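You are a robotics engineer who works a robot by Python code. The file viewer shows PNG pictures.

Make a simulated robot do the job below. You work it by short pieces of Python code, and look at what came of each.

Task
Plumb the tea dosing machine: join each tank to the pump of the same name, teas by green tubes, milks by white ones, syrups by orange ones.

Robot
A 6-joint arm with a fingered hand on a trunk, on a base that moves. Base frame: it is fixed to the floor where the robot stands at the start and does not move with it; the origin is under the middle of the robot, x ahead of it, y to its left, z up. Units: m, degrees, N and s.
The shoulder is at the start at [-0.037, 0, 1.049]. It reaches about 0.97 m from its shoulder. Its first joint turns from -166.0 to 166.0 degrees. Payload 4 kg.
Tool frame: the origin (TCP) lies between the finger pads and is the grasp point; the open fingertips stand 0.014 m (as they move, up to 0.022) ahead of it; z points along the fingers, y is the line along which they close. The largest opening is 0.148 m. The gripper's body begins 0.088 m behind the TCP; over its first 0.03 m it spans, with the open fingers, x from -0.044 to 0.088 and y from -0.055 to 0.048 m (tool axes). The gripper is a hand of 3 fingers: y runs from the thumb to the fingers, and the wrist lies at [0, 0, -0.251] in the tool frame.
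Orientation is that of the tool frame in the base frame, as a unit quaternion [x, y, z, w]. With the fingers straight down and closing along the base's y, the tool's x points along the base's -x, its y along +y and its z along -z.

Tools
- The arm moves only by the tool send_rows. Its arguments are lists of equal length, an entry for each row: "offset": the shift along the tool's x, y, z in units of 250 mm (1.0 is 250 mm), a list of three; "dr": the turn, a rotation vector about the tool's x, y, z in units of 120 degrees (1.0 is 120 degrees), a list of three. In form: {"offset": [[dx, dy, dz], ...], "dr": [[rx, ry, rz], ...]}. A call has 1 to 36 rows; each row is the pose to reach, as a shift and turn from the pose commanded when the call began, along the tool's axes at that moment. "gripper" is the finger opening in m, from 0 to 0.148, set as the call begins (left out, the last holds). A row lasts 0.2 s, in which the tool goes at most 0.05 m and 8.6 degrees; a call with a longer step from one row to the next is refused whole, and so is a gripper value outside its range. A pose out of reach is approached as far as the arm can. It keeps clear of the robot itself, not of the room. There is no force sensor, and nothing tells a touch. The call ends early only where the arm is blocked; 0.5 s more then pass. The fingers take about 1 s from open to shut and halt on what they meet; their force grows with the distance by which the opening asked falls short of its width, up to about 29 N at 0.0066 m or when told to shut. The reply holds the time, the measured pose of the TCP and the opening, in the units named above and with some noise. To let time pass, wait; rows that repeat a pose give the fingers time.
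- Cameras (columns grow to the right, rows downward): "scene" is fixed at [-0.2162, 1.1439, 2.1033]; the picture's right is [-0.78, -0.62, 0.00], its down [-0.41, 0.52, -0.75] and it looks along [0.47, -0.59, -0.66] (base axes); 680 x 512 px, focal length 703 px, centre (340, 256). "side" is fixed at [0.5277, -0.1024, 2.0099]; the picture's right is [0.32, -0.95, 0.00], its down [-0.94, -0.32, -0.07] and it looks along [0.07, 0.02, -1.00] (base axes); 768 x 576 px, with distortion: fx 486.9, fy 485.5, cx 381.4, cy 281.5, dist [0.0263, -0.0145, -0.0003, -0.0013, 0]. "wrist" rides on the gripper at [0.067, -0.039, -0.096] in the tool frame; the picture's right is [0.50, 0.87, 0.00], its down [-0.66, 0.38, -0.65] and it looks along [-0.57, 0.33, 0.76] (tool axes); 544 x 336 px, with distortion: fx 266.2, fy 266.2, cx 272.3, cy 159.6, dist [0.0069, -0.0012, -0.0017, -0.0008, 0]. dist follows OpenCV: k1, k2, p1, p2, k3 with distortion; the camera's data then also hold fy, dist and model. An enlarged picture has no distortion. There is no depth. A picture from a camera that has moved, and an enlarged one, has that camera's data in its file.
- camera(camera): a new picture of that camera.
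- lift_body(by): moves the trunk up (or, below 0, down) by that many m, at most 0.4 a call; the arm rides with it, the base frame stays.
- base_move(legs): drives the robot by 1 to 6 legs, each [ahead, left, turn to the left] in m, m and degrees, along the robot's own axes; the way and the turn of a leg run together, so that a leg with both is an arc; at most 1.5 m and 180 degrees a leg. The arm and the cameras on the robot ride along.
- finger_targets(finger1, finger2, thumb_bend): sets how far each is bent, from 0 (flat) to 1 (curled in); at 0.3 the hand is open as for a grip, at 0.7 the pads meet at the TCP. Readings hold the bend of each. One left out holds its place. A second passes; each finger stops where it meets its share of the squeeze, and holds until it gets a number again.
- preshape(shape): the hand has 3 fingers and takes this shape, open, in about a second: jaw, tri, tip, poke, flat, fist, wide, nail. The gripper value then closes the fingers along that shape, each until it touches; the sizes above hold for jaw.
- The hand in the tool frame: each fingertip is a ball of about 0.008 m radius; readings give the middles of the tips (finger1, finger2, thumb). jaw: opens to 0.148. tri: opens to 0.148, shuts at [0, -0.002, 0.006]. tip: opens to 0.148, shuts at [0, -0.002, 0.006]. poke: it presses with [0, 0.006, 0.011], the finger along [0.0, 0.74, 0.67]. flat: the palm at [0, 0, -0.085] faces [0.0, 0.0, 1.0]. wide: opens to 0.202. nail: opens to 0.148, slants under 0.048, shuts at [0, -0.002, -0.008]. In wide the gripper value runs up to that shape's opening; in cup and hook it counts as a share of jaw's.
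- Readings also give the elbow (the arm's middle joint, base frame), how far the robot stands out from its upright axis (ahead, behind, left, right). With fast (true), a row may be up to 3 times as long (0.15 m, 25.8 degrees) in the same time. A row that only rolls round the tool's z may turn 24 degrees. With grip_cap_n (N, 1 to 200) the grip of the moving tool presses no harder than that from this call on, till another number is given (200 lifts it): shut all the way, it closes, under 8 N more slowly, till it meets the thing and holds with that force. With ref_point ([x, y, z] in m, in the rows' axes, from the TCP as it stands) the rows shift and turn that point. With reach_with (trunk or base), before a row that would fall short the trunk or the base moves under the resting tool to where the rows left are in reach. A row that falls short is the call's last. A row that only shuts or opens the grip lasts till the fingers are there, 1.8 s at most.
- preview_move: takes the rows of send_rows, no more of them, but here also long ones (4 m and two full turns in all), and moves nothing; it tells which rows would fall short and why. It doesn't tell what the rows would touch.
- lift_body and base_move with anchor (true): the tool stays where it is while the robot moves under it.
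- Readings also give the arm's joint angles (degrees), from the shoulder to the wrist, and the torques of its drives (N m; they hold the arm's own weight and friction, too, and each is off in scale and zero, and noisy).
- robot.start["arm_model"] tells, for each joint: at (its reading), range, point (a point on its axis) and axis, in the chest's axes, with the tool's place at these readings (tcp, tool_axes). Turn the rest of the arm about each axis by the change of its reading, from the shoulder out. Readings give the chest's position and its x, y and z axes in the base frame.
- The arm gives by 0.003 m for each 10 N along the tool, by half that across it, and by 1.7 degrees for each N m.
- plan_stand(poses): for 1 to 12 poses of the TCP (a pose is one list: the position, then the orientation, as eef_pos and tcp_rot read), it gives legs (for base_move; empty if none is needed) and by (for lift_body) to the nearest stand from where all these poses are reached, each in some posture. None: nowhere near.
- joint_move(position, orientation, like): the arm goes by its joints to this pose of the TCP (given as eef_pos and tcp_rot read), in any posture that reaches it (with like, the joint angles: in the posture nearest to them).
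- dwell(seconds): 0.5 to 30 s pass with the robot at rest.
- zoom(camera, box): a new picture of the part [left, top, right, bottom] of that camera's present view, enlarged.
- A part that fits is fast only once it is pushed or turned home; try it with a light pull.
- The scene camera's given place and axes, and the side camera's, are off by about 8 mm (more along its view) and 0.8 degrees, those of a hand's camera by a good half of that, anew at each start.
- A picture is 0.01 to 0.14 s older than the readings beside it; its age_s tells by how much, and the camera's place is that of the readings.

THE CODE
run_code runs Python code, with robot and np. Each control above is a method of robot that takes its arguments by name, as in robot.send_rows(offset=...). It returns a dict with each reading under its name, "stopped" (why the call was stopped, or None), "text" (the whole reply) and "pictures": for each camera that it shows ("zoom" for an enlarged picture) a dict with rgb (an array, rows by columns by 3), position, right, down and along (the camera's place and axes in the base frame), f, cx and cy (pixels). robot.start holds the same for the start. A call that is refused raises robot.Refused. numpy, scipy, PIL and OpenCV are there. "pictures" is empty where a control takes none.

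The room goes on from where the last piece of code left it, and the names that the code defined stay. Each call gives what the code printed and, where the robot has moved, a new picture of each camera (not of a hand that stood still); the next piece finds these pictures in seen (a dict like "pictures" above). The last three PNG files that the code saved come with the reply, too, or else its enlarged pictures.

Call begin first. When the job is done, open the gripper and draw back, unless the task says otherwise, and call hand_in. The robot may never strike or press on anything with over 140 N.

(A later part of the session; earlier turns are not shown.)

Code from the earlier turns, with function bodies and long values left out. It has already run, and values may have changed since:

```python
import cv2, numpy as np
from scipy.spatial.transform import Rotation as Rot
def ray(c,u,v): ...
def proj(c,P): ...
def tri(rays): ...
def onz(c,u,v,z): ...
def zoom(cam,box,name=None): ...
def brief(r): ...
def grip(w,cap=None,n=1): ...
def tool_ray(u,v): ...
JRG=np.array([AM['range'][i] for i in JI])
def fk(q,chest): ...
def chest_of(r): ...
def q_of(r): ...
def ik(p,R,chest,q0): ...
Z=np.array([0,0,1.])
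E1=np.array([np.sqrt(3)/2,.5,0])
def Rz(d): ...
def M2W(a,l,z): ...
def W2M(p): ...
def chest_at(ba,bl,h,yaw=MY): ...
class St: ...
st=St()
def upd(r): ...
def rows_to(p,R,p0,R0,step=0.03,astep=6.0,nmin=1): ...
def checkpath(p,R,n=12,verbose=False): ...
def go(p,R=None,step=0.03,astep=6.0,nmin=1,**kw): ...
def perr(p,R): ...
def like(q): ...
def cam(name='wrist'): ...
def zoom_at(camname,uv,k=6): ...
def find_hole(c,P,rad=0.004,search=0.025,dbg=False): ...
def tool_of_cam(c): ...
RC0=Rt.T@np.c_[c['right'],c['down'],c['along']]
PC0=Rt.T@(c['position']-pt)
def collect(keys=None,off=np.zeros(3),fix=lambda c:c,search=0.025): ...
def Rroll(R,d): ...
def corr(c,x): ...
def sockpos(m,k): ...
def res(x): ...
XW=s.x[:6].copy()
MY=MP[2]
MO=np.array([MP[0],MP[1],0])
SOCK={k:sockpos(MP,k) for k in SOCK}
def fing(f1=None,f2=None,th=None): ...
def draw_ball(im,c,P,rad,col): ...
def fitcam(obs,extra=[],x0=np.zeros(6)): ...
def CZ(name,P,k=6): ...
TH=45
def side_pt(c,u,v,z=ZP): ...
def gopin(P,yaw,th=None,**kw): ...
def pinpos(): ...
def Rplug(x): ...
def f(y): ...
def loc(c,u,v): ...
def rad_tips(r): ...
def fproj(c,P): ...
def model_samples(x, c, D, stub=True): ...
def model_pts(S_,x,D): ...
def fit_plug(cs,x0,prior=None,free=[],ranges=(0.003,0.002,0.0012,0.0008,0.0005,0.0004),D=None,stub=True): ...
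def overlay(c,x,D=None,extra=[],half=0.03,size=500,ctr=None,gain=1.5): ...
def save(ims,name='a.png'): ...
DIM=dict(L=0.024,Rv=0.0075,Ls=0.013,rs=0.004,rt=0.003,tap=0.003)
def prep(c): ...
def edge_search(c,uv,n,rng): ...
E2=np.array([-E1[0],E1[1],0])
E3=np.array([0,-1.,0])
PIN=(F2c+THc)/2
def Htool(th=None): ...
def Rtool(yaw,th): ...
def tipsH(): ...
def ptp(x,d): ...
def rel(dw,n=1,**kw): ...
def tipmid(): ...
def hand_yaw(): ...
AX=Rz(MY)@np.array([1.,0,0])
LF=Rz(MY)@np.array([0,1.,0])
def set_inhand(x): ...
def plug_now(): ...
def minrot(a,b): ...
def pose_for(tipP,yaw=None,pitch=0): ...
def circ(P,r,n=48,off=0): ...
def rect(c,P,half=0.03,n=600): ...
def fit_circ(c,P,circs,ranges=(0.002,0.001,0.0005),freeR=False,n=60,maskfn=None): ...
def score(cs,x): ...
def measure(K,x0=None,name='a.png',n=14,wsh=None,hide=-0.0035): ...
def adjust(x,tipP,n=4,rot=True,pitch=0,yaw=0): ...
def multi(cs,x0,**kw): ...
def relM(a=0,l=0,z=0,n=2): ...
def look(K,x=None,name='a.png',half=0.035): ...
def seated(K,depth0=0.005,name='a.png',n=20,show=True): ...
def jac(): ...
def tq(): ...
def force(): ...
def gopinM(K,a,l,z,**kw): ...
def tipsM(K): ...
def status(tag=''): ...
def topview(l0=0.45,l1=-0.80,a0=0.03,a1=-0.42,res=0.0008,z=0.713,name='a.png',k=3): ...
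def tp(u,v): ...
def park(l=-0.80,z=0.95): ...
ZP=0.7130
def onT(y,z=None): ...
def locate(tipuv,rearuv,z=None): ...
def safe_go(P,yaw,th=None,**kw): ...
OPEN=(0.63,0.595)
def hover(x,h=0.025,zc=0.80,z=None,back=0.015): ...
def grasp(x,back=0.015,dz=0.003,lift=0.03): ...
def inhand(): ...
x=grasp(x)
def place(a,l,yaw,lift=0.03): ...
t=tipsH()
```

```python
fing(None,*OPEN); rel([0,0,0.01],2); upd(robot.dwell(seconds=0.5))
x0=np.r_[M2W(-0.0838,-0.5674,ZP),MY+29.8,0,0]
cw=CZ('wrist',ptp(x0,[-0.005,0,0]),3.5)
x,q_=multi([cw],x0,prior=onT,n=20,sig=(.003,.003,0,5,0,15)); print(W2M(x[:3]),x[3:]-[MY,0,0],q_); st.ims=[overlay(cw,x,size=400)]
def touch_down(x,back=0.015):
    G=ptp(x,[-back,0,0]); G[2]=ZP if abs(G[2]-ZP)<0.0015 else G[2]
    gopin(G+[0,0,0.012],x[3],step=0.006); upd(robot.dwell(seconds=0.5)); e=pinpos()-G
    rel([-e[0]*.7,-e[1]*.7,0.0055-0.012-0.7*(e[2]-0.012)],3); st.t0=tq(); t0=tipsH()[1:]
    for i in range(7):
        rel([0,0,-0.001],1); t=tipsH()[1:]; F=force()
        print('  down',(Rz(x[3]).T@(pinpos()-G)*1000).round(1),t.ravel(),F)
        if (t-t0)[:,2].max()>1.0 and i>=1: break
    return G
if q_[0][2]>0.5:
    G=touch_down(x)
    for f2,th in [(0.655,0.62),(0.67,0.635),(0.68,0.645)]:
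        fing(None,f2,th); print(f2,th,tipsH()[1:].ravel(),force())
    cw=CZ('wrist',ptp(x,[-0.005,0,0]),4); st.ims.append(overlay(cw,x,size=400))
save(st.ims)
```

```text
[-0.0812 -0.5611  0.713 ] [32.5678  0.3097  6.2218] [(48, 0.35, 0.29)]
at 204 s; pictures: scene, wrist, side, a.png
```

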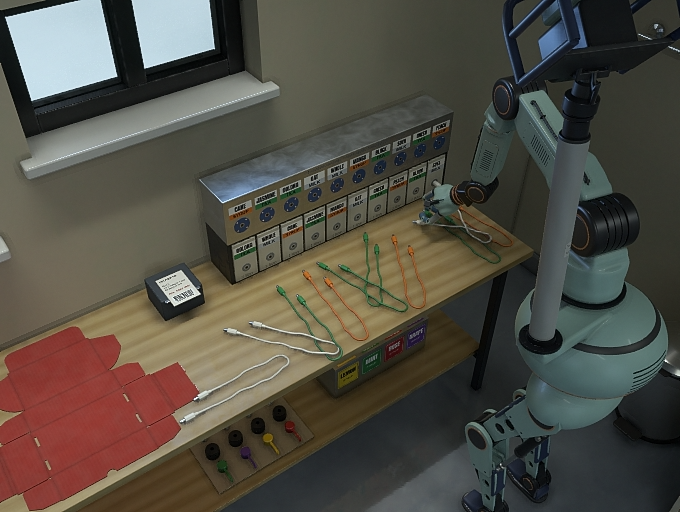

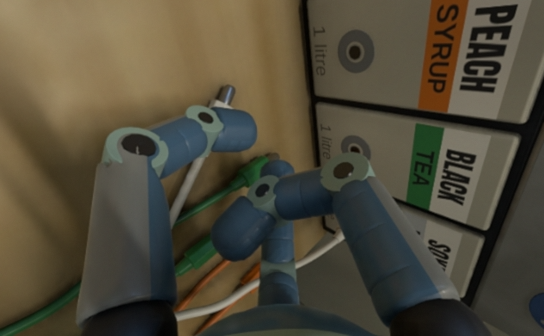

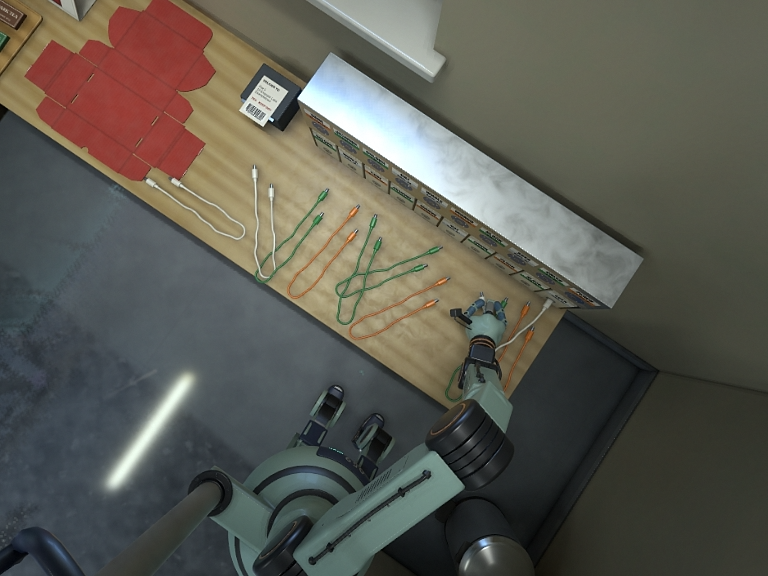

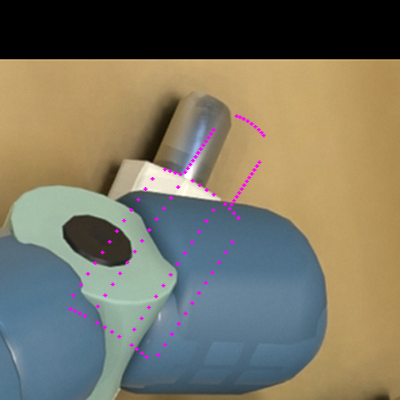

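```python
def hover(x,h=0.028,zc=0.80,z=None,back=0.015,sig=(.001,.001,0,2,0,12),n=10):
    G=ptp(x,[-back-0.022,0,0])
    if np.linalg.norm((pinpos()-G)[:2])>0.04:
        if pinpos()[2]<zc-0.005: go(st.p+[0,0,zc-pinpos()[2]])
        safe_go([G[0],G[1],zc],x[3])
    fing(1.0,*OPEN)
    safe_go(G+[0,0,h],x[3],step=0.015); upd(robot.dwell(seconds=0.5))
    cw=CZ('wrist',ptp(x,[-0.005,0,0]),4)
    x1,q_=multi([cw],x,prior=lambda y:onT(y,z),n=n,sig=sig); print('wrist',W2M(x1[:3]),(x1[3:]-[MY,0,0]).round(1),q_,'d',(Rplug(x).T@(x1[:3]-x[:3])*1000).round(1),'q',st.q)
    st.ims=st.ims[:1]+[overlay(cw,x1,size=400)]; st.ok=q_[0][2]>0.5
    return x1
x0=np.r_[M2W(-0.080,-0.555,ZP),MY+40,0,0]
x=hover(x0,sig=(.003,.003,0,5,0,15),n=25)
if st.ok:
    gopin(ptp(x,[-0.015,0,0])+[0,0,0.025],x[3])
    G=touch_down(x)
    for f2,th in [(0.655,0.62),(0.67,0.635),(0.68,0.645)]:
        fing(None,f2,th); print(f2,th,tipsH()[1:].ravel(),force())
    cw=CZ('wrist',ptp(x,[-0.005,0,0]),4); st.ims.append(overlay(cw,x,size=400))
save(st.ims)
```

```text
wrist [-0.0845 -0.5572  0.7127] [41.1 -2.7 -4.3] [(54, 0.96, 0.74)] d [-4.9  1.2 -0.3] q [ 18.4  62.5 101.3 -50.2 -40.1  60.6]
  down [-0.8  0.2  4.2] [ -1.8 -19.2  -0.5  -0.7  18.5  -2.6] [-1.3  0.2  0.1]
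  down [-0.7 -0.1  2.5] [ -1.8 -19.2  -0.5  -2.5  16.9   1.3] [-1.4 -0.2 -0.2]
0.655 0.62 [  0.4 -10.2   0.7  -4.6  17.    2.5] [ 0.3  0.4 -0.8]
0.67 0.635 [  4.3 -10.7   2.7   0.9  12.5   1.3] [ 0.7  0.8 -1.6]
0.68 0.645 [ -0.2 -15.1  -1.7  -1.   11.1   5.3] [-1.6  0.  -1.5]
at 213 s; pictures: scene, wrist, side, a.png
```

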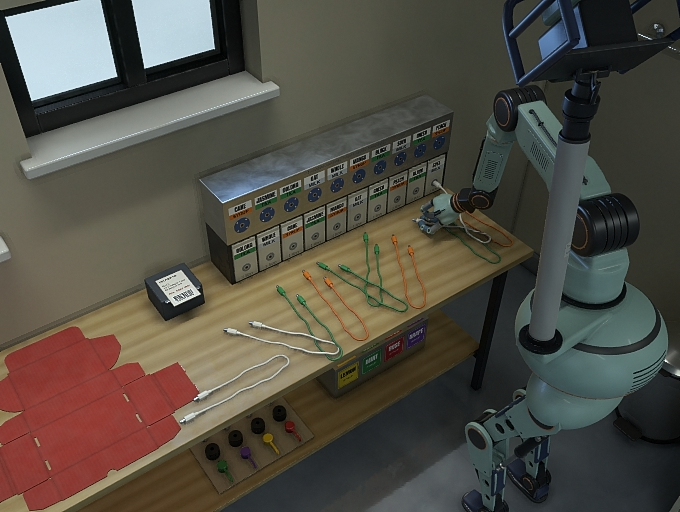

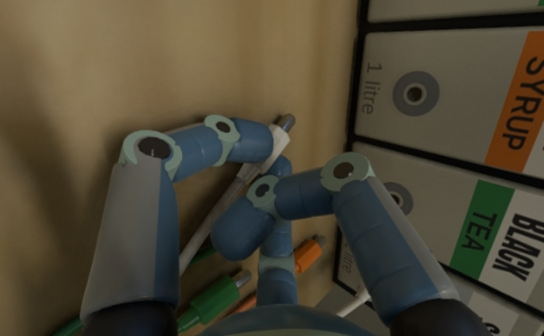

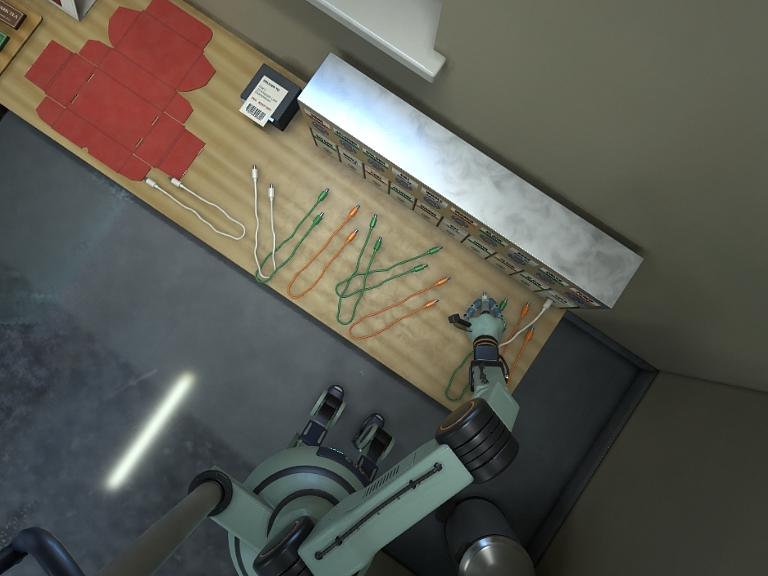

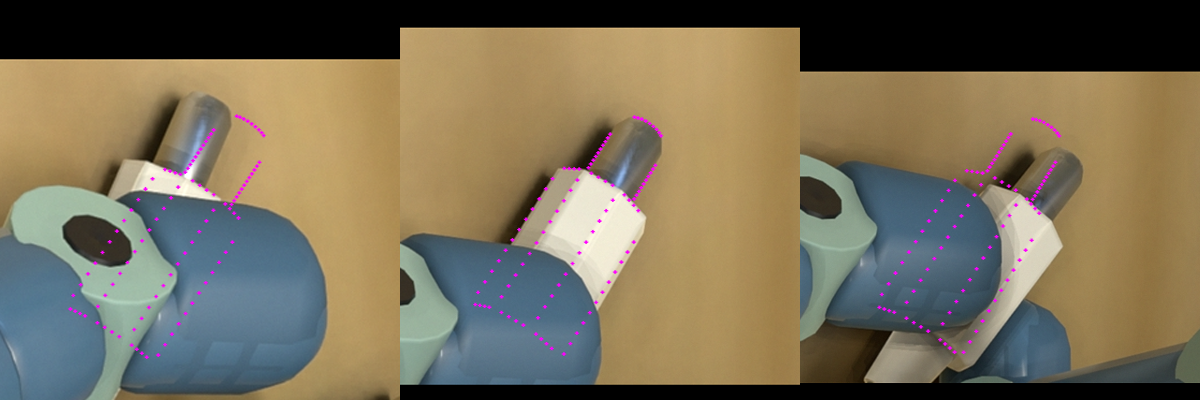

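```python
upd(robot.dwell(seconds=1.0)); print(tipsH()[1:].ravel(),st.r['bend'],force())
fing(None,0.71,0.66); print(tipsH()[1:].ravel(),st.r['bend'],force())
upd(robot.dwell(seconds=1.0)); print(tipsH()[1:].ravel(),st.r['bend'],force())
rel([0,0,0.02],4); upd(robot.dwell(seconds=0.5)); print(tipsH()[1:].ravel(),st.r['bend'],force())
st.ims=st.ims[1:]; x=inhand()
```

```text
[  0.3 -14.1  -1.8  -0.2  11.8   3. ] [1.0, 0.65, 0.64] [-0.3 -0.3 -1.3]
[  7.4 -22.5   5.3   1.4   3.7   8.2] [1.0, 0.63, 0.69] [-0.4  0.3  0.4]
[  8.  -21.6   6.2   1.2   4.7   7.9] [1.0, 0.63, 0.69] [-0.3  0.4  0.1]
[  7.9 -22.2   6.1   1.1   4.4   8.8] [1.0, 0.63, 0.68] [ 0.1  0.4 -0.3]
in hand: yaw 12.6 pitch 2.9 roll 24.3 tips in plug [-17.7   1.6   4.2] gap 27.6 [(67, 0.97, 0.79)]
at 219 s; pictures: scene, wrist, side, a.png
```

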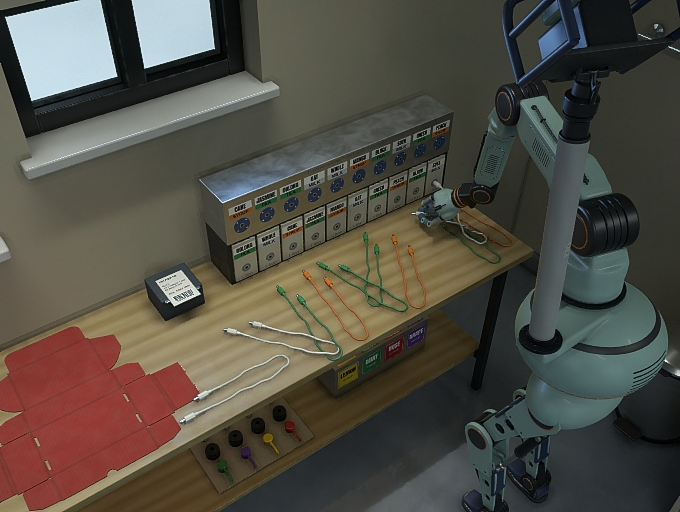

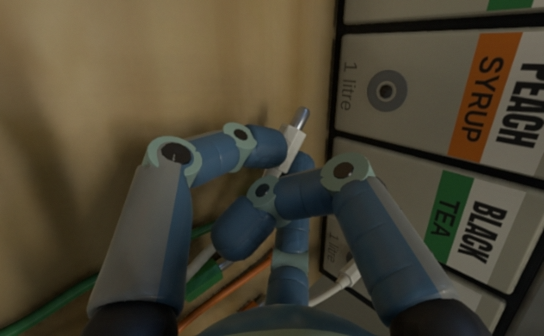

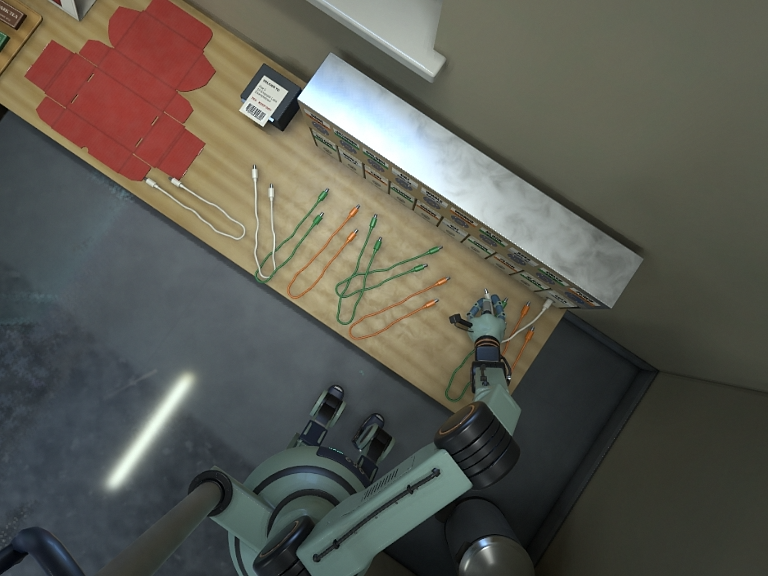

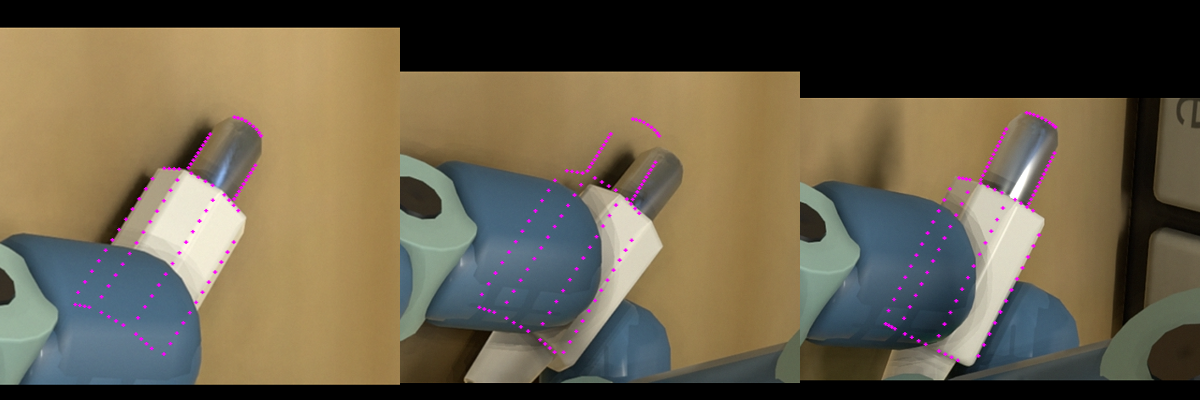

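```python
rel([0,0,-0.008],2)
def tt(tag): t=tipsH(); print(tag,t[1:].ravel(),'gap',round(np.linalg.norm(t[1]-t[2]),1),st.r['bend'])
for f2,th in [(0.78,None),(None,0.645),(0.78,None),(None,0.63),(0.78,None),(None,0.62),(0.78,None)]:
    fing(None,f2,th); tt((f2,th)); upd(robot.dwell(seconds=0.7)); tt('   ')
x=inhand()
```

```text
(0.78, None) [  6.2 -10.9   7.3   3.6  10.    0.9] gap 22.0 [1.0, 0.7, 0.67]
    [  8.1 -12.4   8.3   2.7   8.2   2.2] gap 22.2 [1.0, 0.7, 0.68]
(None, 0.645) [  8.1 -12.4   8.3   0.5  12.6   1.1] gap 27.1 [1.0, 0.7, 0.64]
    [  8.1 -12.4   8.3   0.9  10.9   2.1] gap 25.2 [1.0, 0.7, 0.65]
(0.78, None) [ 4.7  2.5 11.   1.2 11.9  1.5] gap 13.8 [1.0, 0.76, 0.65]
    [ 4.7  2.5 11.   1.2 11.9  1.5] gap 13.8 [1.0, 0.77, 0.65]
(None, 0.63) [ 2.9  4.8 12.1  0.7 12.6  0.9] gap 13.8 [1.0, 0.77, 0.64]
    [ 2.9  4.8 12.1  0.7 12.6  0.9] gap 13.8 [1.0, 0.77, 0.64]
(0.78, None) [ 2.9  4.8 12.1  0.7 12.6  0.9] gap 13.8 [1.0, 0.77, 0.64]
    [ 2.9  4.8 12.1  0.7 12.6  0.9] gap 13.8 [1.0, 0.77, 0.64]
(None, 0.62) [ 2.5  4.5 12.3  0.5 13.7  0.5] gap 15.1 [1.0, 0.78, 0.64]
    [ 2.5  4.5 12.3  0.5 13.7  0.5] gap 15.1 [1.0, 0.78, 0.64]
(0.78, None) [ 2.5  4.5 12.3  0.5 13.7  0.5] gap 15.1 [1.0, 0.78, 0.64]
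    [ 2.5  4.5 12.3  0.5 13.7  0.5] gap 15.1 [1.0, 0.78, 0.64]
in hand: yaw -5.4 pitch -4.0 roll -21.0 tips in plug [-13.    0.8   5.4] gap 15.1 [(44, 0.3, 0.26)]
at 235 s; pictures: scene, wrist, side, a.png
```

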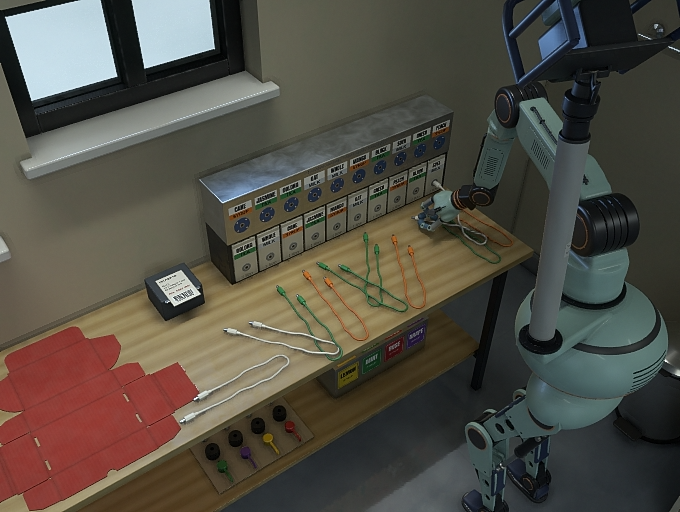

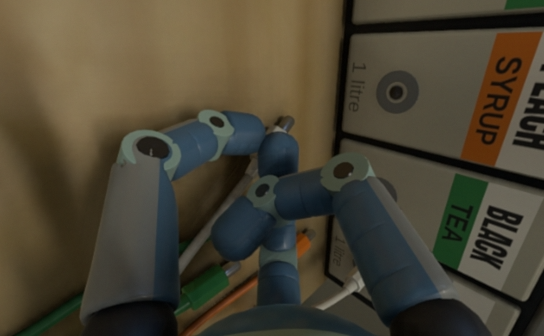

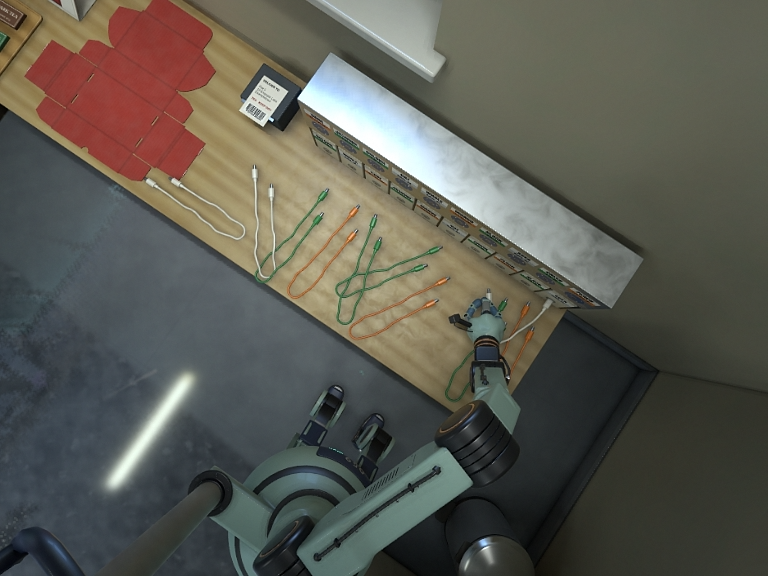

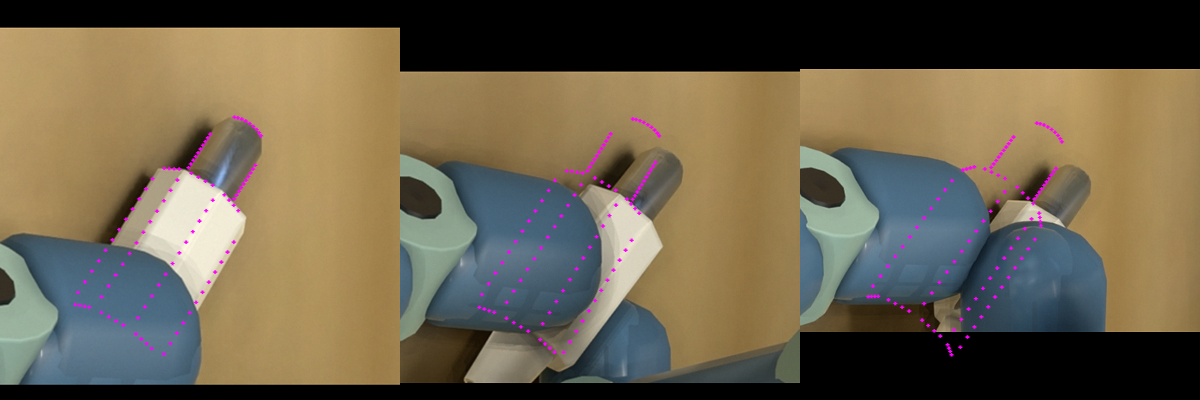

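```python
fing(None,*OPEN); rel([0,0,0.015],2)
def cap(n): return upd(robot.send_rows(offset=[[0,0,0]],dr=[[0,0,0]],grip_cap_n=n))
cap(14); tt('after cap')
x0=np.r_[M2W(-0.080,-0.562,ZP),MY+41,0,0]
x=hover(x0,sig=(.003,.003,0,5,0,15),n=25)
if st.ok:
    gopin(ptp(x,[-0.015,0,0])+[0,0,0.025],x[3])
    G=touch_down(x)
    fing(None,0.72,0.70); tt('shut')
    for i in range(3): upd(robot.dwell(seconds=0.7)); tt('   ')
    rel([0,0,0.015],4); upd(robot.dwell(seconds=0.5)); tt('lifted')
    x=inhand()
save(st.ims)
```

```text
after cap [ -1.8 -18.6  -1.   -1.   16.6  -0.2] gap 35.2 [1.0, 0.63, 0.6]
wrist [-0.0779 -0.5642  0.713 ] [28.1  0.2  6.7] [(59, 0.27, 0.21)] d [ 0.1 -3.  -0. ] q [ 19.7  63.  100.3 -53.6 -40.7  62. ]
at 240 s; pictures: scene, wrist, side, a.png
```

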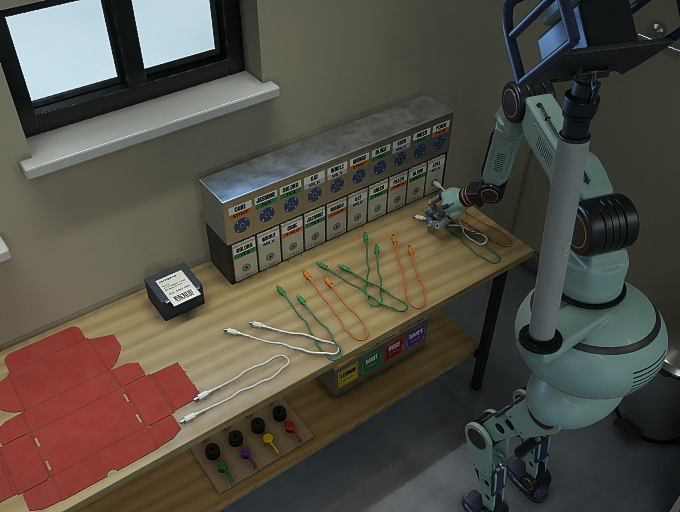

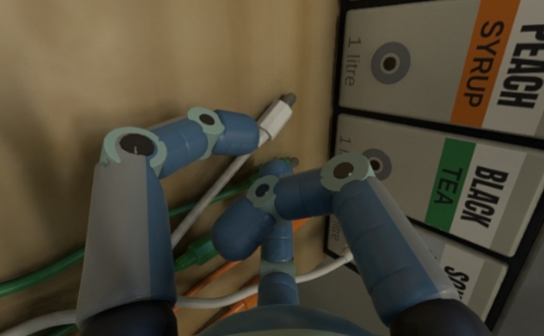

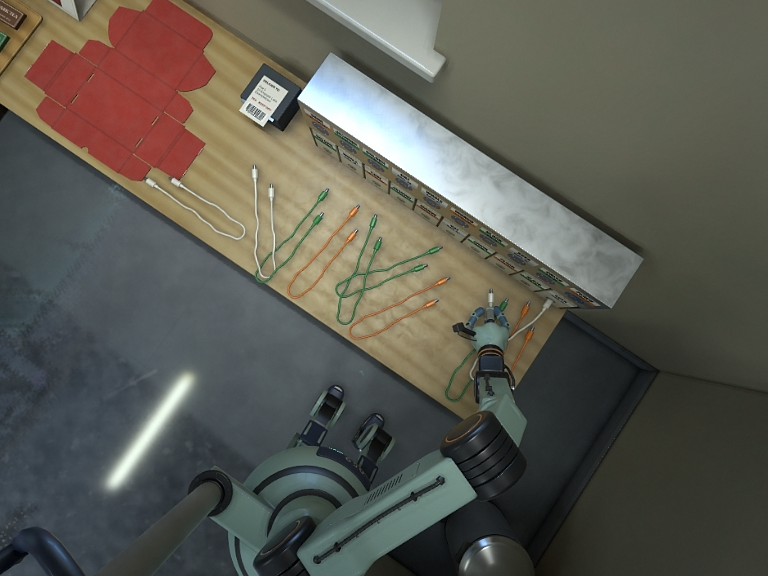

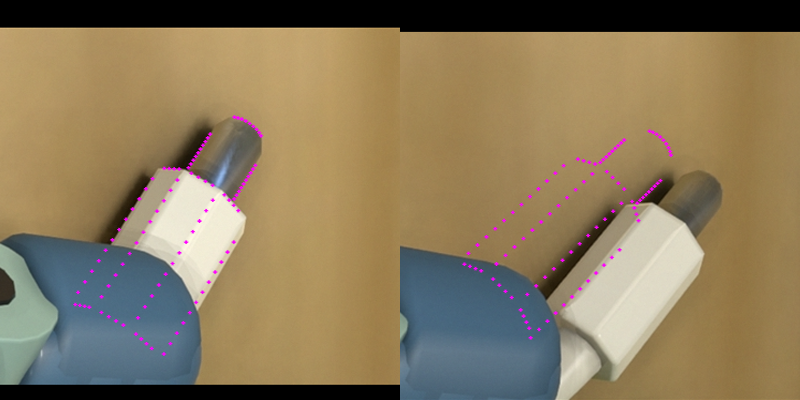

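```python
def coarse(c,x0,rng=0.02,yr=30,top=8,axes=None,step=0.0012,pitches=(0,)):
    prep(c); sc=c['f']/np.linalg.norm(x0[:3]-c['position']); sg=max(1.2,0.0006*sc)
    im=cv2.GaussianBlur(np.log(c['lab']+12),(0,0),sg); gx=cv2.Sobel(im,cv2.CV_32F,1,0)/8*sg; gy=cv2.Sobel(im,cv2.CV_32F,0,1)/8*sg
    H,W=c['mask'].shape; g=np.arange(-rng,rng+1e-9,step); A,B=(AX,LF) if axes is None else axes
    D_=(g[:,None,None]*A+g[None,:,None]*B).reshape(-1,3); out=[]
    for dy in np.arange(-yr,yr+1,5):
      for dp in pitches:
        x=np.array(x0,float); x[3]+=dy; x[4]+=dp; S_=model_samples(x,c,DIM); S_=S_[S_[:,5]==1]; P,T=model_pts(S_,x,DIM)
        uv=fproj(c,P); t=fproj(c,P+T*1e-4)-uv; t/=np.linalg.norm(t,axis=1)[:,None]
        U=fproj(c,(P[None]+D_[:,None]).reshape(-1,3)).reshape(len(D_),-1,2); ok=(U[...,0]>0)&(U[...,0]<W)&(U[...,1]>0)&(U[...,1]<H)
        u=np.clip(U[...,0].astype(int),0,W-1); v=np.clip(U[...,1].astype(int),0,H-1); ok&=c['mask'][v,u]==0
        gn=np.linalg.norm(gx[v,u]*(-t[None,:,1,None])+gy[v,u]*t[None,:,0,None],axis=-1); gt=np.linalg.norm(gx[v,u]*t[None,:,0,None]+gy[v,u]*t[None,:,1,None],axis=-1)
        w=np.where(S_[:,0]==0,1,1.6)*ok; s_=(np.clip((gn-gt)/0.12,-0.3,1)*w).sum(1)/(w.sum(1)+25)
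        for i in np.argsort(-s_)[:3]: y=x.copy(); y[:3]+=D_[i]; out.append((s_[i],y))
    out.sort(key=lambda o:-o[0]); return [o[1] for o in out[:top]]
def hover(x,h=0.028,zc=0.80,z=None,back=0.015,rng=0.004,yr=5):
    G=ptp(x,[-back-0.022,0,0])
    if np.linalg.norm((pinpos()-G)[:2])>0.04:
        if pinpos()[2]<zc-0.005: go(st.p+[0,0,zc-pinpos()[2]])
        safe_go([G[0],G[1],zc],x[3])
    fing(1.0,*OPEN)
    safe_go(G+[0,0,h],x[3],step=0.015); upd(robot.dwell(seconds=0.5))
    cw=CZ('wrist',ptp(x,[-0.005,0,0]),4 if rng<0.01 else 3)
    x1,q_=multi([cw],x,prior=lambda y:onT(y,z),starts=coarse(cw,x,rng,yr)+[x]); print('wrist',W2M(x1[:3]),(x1[3:]-[MY,0,0]).round(1),q_,'d',(Rplug(x).T@(x1[:3]-x[:3])*1000).round(1),'q',st.q)
    st.ims=st.ims[:1]+[overlay(cw,x1,size=400)]; st.ok=q_[0][2]>0.5
    return x1
x=hover(x0,rng=0.02,yr=25)
if st.ok:
    gopin(ptp(x,[-0.015,0,0])+[0,0,0.025],x[3])
    G=touch_down(x)
    fing(None,0.72,0.70); tt('shut')
    for i in range(3): upd(robot.dwell(seconds=0.7)); tt('   ')
    rel([0,0,0.015],4); upd(robot.dwell(seconds=0.5)); tt('lifted')
    x=inhand()
save(st.ims)
```

```text
wrist [-0.0644 -0.5717  0.713 ] [ 31.3  -3.  -10.9] [(60, 0.75, 0.64)] d [  5.4 -17.6   0. ] q [ 19.6  62.7 100.3 -53.2 -40.   62.1]
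  down [ 0.8 -0.6  7.2] [ -2.5 -17.6  -0.5  -1.   16.6  -0.2] [-0.4 -1.4 -3.9]
  down [ 1.1 -0.7  6.9] [ -3.6 -17.9  -0.2  -1.   16.6  -0.2] [ 2.1 -0.6 -5.6]
  down [-0.9 -0.4  7. ] [ -2.6 -16.7   1.4  -1.   16.6  -0.2] [ 0.5 -0.5 -4.3]
  down [ 0.8 -1.3  6.2] [ -0.8 -17.2   2.2  -1.   16.6  -0.2] [ 2.6  1.  -6.1]
shut [  1.5 -14.9   4.6   1.2  -1.5  13.5] gap 16.1 [1.0, 0.67, 0.75]
    [  3.3 -12.4   4.    1.3   2.6  10. ] gap 16.3 [1.0, 0.68, 0.71]
    [  4.4 -14.6   3.3   3.1  -0.3  10.6] gap 16.1 [1.0, 0.67, 0.77]
    [  5.6 -12.8   2.7   0.8   0.8  12. ] gap 17.2 [1.0, 0.67, 0.71]
lifted [  5.7 -11.3   0.1   3.1   2.6   6.7] gap 15.6 [1.0, 0.67, 0.71]
in hand: yaw 1.1 pitch -6.5 roll 7.1 tips in plug [-12.2   1.1   3.1] gap 15.6 [(42, 0.14, 0.15)]
at 254 s; pictures: scene, wrist, side, a.png
```

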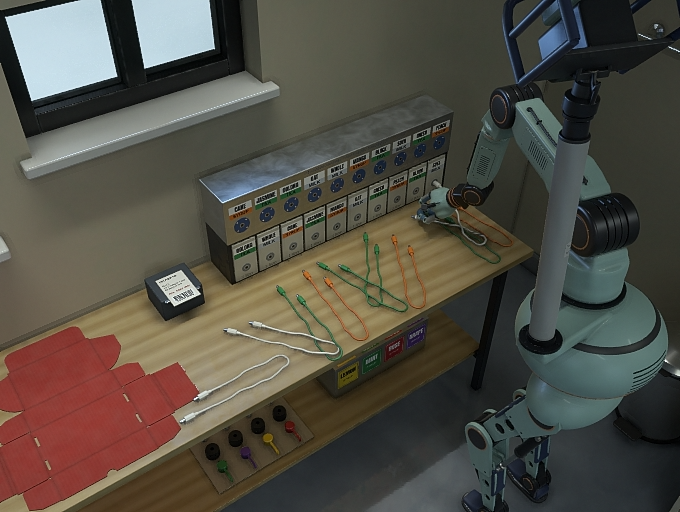

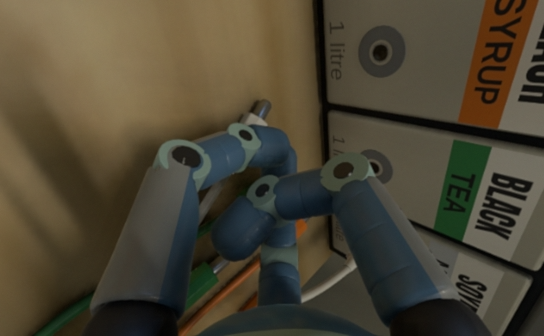

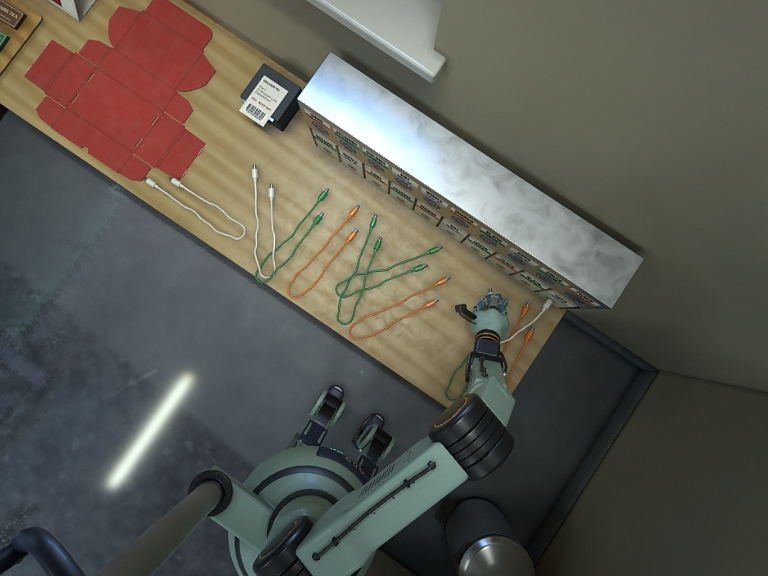

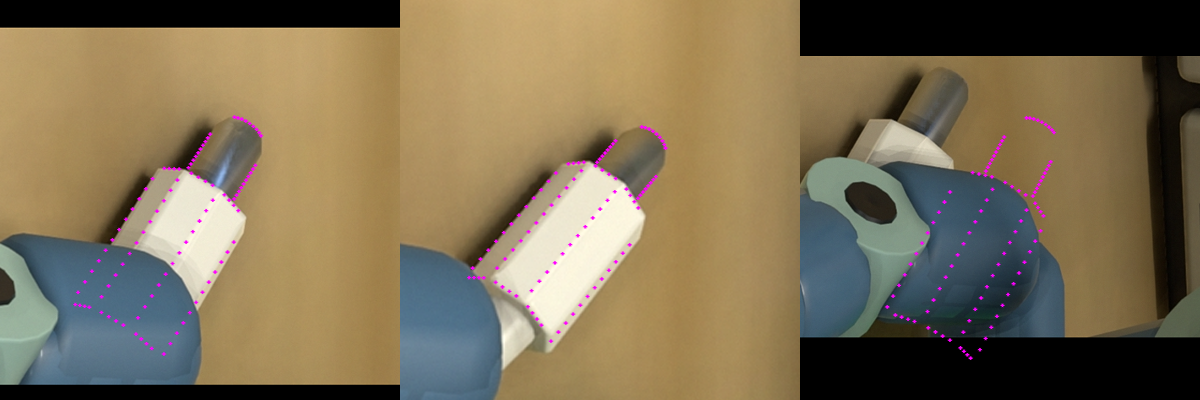

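```python
fing(None,*OPEN); rel([0,0,0.04],3)
st.top=(0.45,0.03,0.0008,0.713)
x=locate((1054,80),(1030,116)); x=hover(x)
def touch_down(x,back=0.015):
    G=ptp(x,[-back,0,0]); G[2]=ZP if abs(G[2]-ZP)<0.0015 else G[2]
    gopin(G+[0,0,0.025],x[3],step=0.01)
    gopin(G+[0,0,0.012],x[3],step=0.006); upd(robot.dwell(seconds=0.5)); e=pinpos()-G; st.t0=tq(); t0=tipsH()[1:]
    rel([-e[0]*.7,-e[1]*.7,0.005-0.012-0.7*(e[2]-0.012)],3)
    for i in range(7):
        rel([0,0,-0.001],1); t=tipsH()[1:]; F=force(); d=(Rz(x[3]).T@(pinpos()-G)*1000).round(1)
        print('  down',d,t.ravel(),F)
        if ((t-t0)[:,2].max()>1.0 and i>=1) or F[2]<-4: break
    st.ok=d[2]<4.5 and F[2]>-4
    return G
if st.ok: G=touch_down(x)
if st.ok:
    fing(None,0.72,0.70); tt('shut')
    for i in range(3): upd(robot.dwell(seconds=0.7)); tt('   ')
    rel([0,0,0.015],4); upd(robot.dwell(seconds=0.5)); tt('lifted')
    x=inhand()
save(st.ims)
```

```text
side [-0.0448 -0.3867  0.713 ] [-32.7  -0.9   9.9] [(69, 0.93, 0.75)]
wrist [-0.0449 -0.3853  0.7132] [-33.2  -1.2   0.8] [(61, 1.0, 0.8)] d [-0.9  1.1 -0. ] q [-26.   71.4  72.1 104.9 -49.3   5. ]
  down [-0.2  1.2  3.4] [ -1.4 -19.1  -0.3  -1.1  16.9   0.2] [ 0.3 -0.2  0.2]
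  down [-0.   0.8  3.5] [ -1.4 -19.1  -0.3  -1.1  16.9   0.2] [-0.1 -0.1 -0.4]
  down [2.3 0.8 2.4] [ -1.4 -19.1  -0.3  -2.9  16.5   2.3] [-0.2 -0.2 -0.1]
shut [  2.6 -21.4  -0.6   4.8   5.2   3.7] gap 27.0 [1.0, 0.62, 0.7]
    [  2.6 -21.4  -0.6   4.5   4.4   4.1] gap 26.3 [1.0, 0.61, 0.7]
    [  2.6 -21.4  -0.6   4.5   4.4   4.1] gap 26.3 [1.0, 0.61, 0.71]
    [  2.6 -21.4  -0.6   4.5   4.4   4.1] gap 26.3 [1.0, 0.61, 0.71]
lifted [  2.3 -22.2  -0.9   4.5   4.4   4.1] gap 27.2 [1.0, 0.61, 0.71]
in hand: yaw -9.9 pitch 0.6 roll 12.0 tips in plug [-16.7   1.4   5. ] gap 27.2 [(47, 1.0, 0.75)]
at 272 s; pictures: scene, wrist, side, a.png
```

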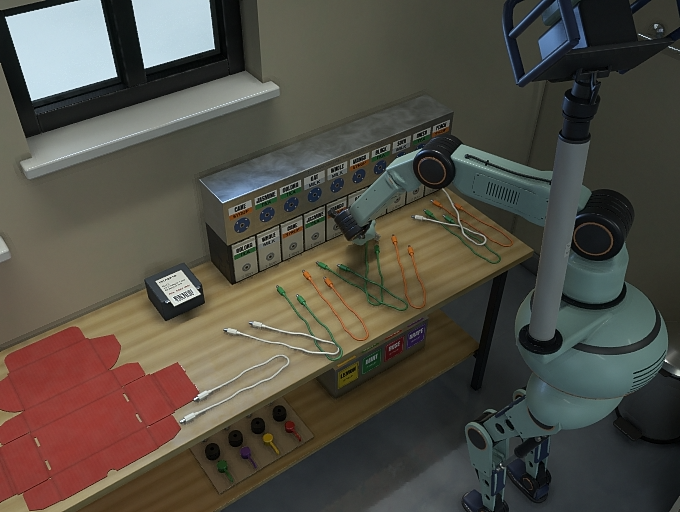

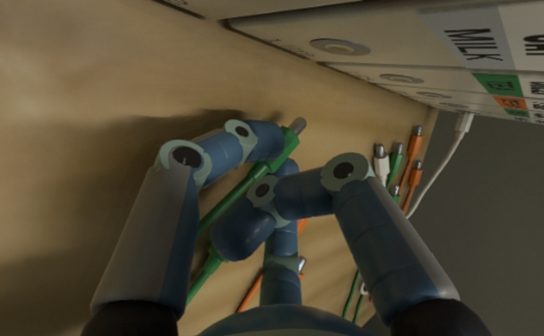

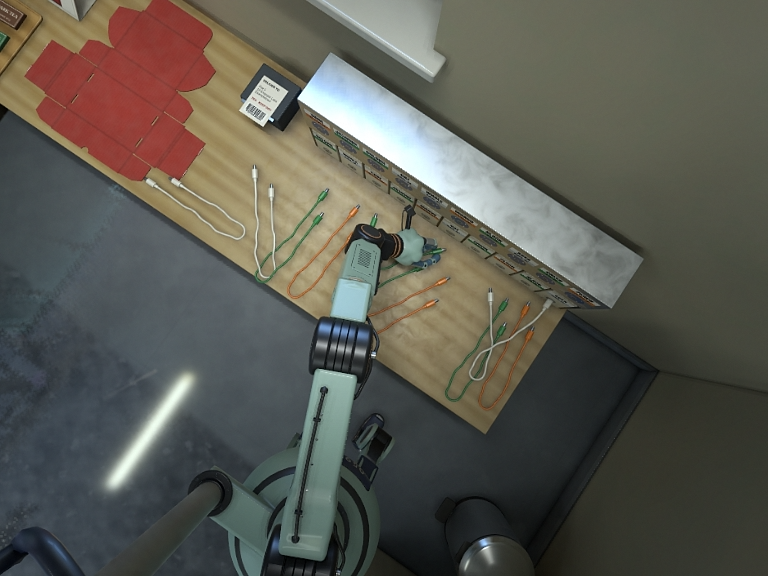

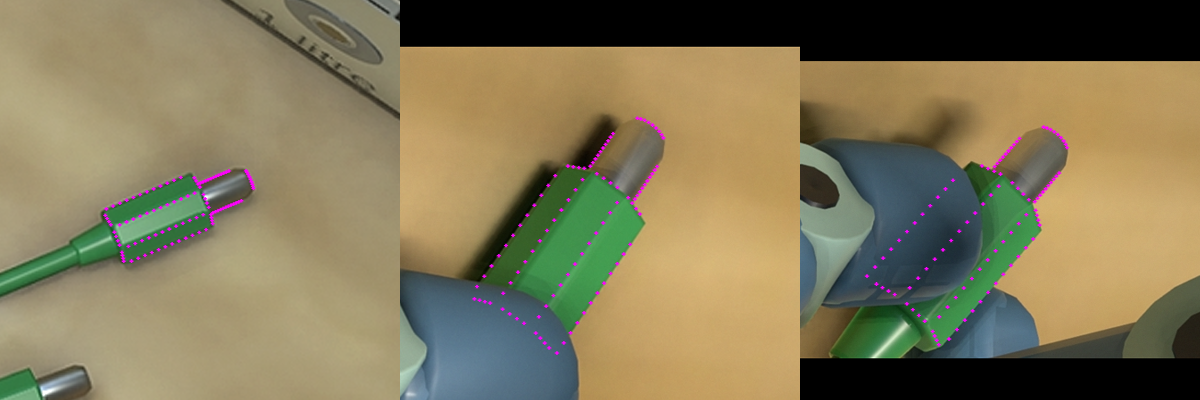

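```python
CAMP=PC0+RC0@XW[:3]
def clearance(p,R):
    pts=[(CAMP,0.022),(np.array([0,0,-0.105]),0.056),(0.019*E1-0.04*Z,0.013),(0.036*E1-0.085*Z,0.014),(0.047*E3-0.039*Z,0.012),(0.047*E2-0.039*Z,0.012)]
    return min(-W2M(p+R@q)[0]-r for q,r in pts)
_go=go
def go(p,R=None,*a,**kw):
    R=st.R if R is None else R; p=np.array(p,float); rv=Rot.from_matrix(st.R.T@R).as_rotvec()
    cl=[clearance(st.p+s*(p-st.p),st.R@Rot.from_rotvec(s*rv).as_matrix()) for s in np.linspace(0,1,9)]
    if min(cl[1:])<0.004 and min(cl[1:])<cl[0]: raise RuntimeError('too near the machine %s'%np.round(cl,3))
    cp=checkpath(p,R,n=8)
    if cp[:,6].max()>1e-3 or (cp[:,:6]<JRG[:,0]+2).any() or (cp[:,:6]>JRG[:,1]-2).any() or np.abs(cp[:,4]).min()<7: print(cp.round(3)); raise RuntimeError('bad path')
    return _go(p,R,*a,**kw)
print(clearance(st.p,st.R))
def approach(K,stand=0.012):
    st.wsh=np.zeros(3)
    go(*pose_for(SOCK[K]-0.04*AX),step=0.015,astep=4)
    go(*pose_for(SOCK[K]-stand*AX),step=0.008); upd(robot.dwell(seconds=0.5)); tt('at socket'); print(st.q)
    return measure(K)
K=('T',6); rel(-0.01*AX+0.025*Z,3)
x,e=approach(K)
```

```text
0.006799686208291671
at socket [ -1.2 -21.9  -7.1   4.6   2.1   6.3] gap 28.1 [1.0, 0.59, 0.73]
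[ -6.6  61.2  96.9  20.4 -30.4  39. ]
tip-socket mm [-16.74  10.54   9.13] yaw 5.2 pitch 12.7 roll 9.8 [(57, 0.42, 0.37), (54, 0.24, 0.25)] hole True 0.96 wsh [-0.2 -1.1  0.9] wrist only [-13.6   7.4   5.5] [ 8.1 15.4]
at 280 s; pictures: scene, wrist, side, a.png
```

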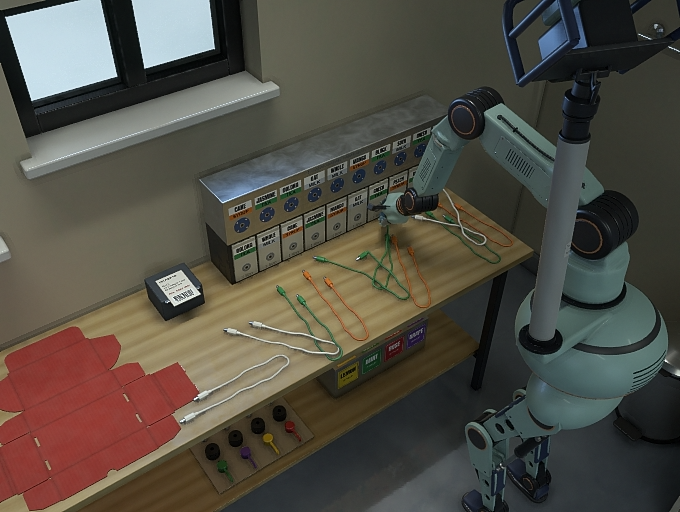

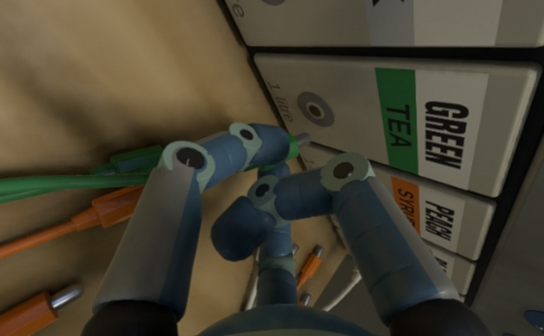

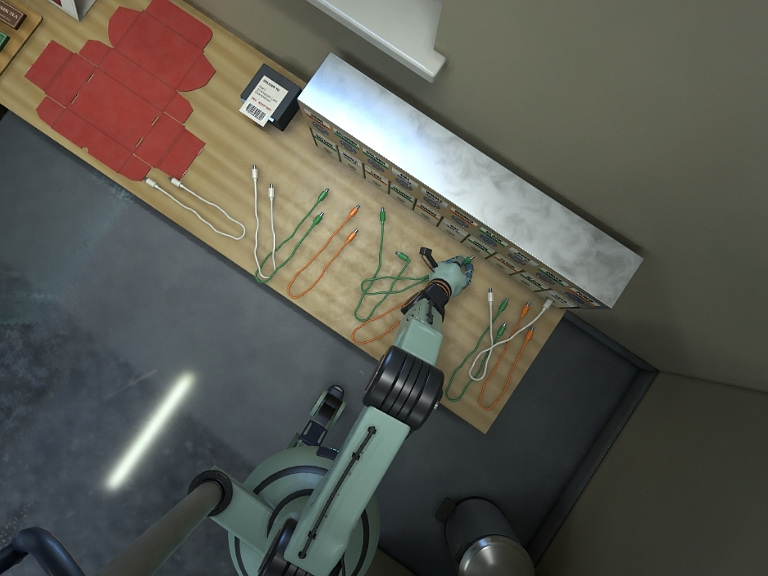

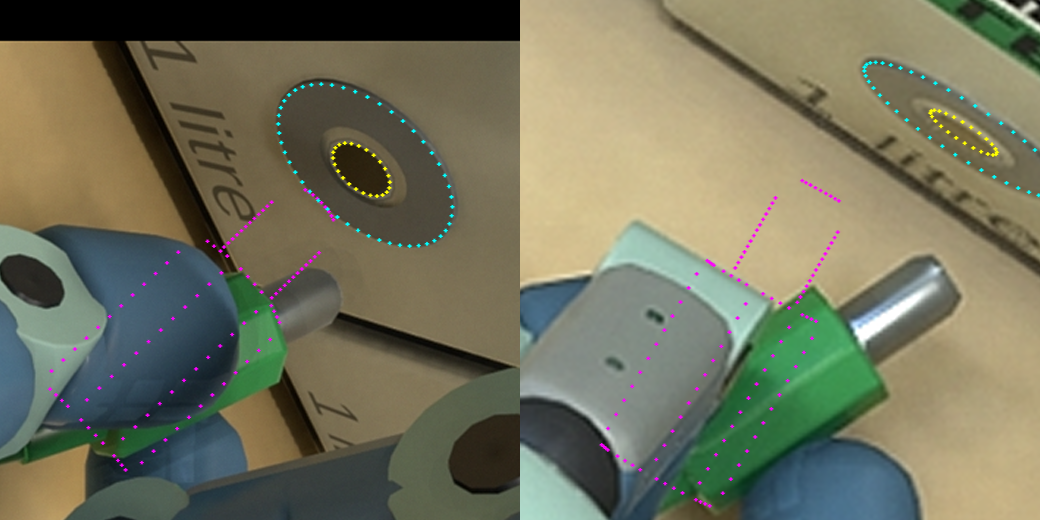

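```python
relM(-25,-15,0,3); relM(0,0,-28,3); tt('low')
cap(200); tt('cap off')
fing(None,0.76,None); tt('f2'); upd(robot.dwell(seconds=1.0)); tt('')
def inhand():
    m=tipmid(); yw=hand_yaw(); x0=np.r_[m+Rz(yw)@[0.016,-0.001,-0.004],yw,0,5]
    cw=CZ('wrist',ptp(x0,[-0.003,0,0]),4)
    def pri(y):
        d=Rplug([0,0,0,y[3],y[4],0]).T@(m-y[:3]); return [(d[1]-0.001)/0.001]
    starts=[]
    for dy in (-24,-16,-8,0,8,16):
        y=np.r_[m+Rz(yw+dy)@[0.016,-0.001,-0.004],yw+dy,0,5]
        starts+=coarse(cw,y,rng=0.007,yr=0,top=2,axes=(Rz(yw+dy)@[1,0,0],Z),step=0.001,pitches=(-8,0,8))
    x,q_=multi([cw],x0,prior=pri,starts=starts); t=tipsH()
    print('in hand: yaw',round(x[3]-yw,1),'pitch',round(x[4],1),'roll',round(x[5],1),'tips in plug',(Rplug([0,0,0,x[3],x[4],0]).T@(m-x[:3])*1000).round(1),'gap',round(np.linalg.norm(t[1]-t[2]),1),q_)
    st.ok=q_[0][2]>0.45
    set_inhand(x); st.ims=st.ims[:2]+[overlay(cw,x,size=400)]; save(st.ims); return x
st.ims=[]; x=inhand()
```

```text
low [  1.9 -10.3  -1.6   2.9   1.    9.2] gap 15.7 [1.0, 0.67, 0.72]
cap off [  1.9 -10.3  -1.6   2.9   1.4   8.5] gap 15.5 [1.0, 0.67, 0.73]
f2 [ 2.4 -8.5  1.7  3.4  2.1  7.2] gap 12.0 [1.0, 0.7, 0.73]
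 [ 2.4 -8.5  1.7  3.4  2.1  7.2] gap 12.0 [1.0, 0.7, 0.73]
in hand: yaw 10.9 pitch -11.8 roll -3.9 tips in plug [-14.8   0.9   8.1] gap 12.0 [(45, 0.2, 0.21)]
at 284 s; pictures: scene, wrist, side, a.png
```

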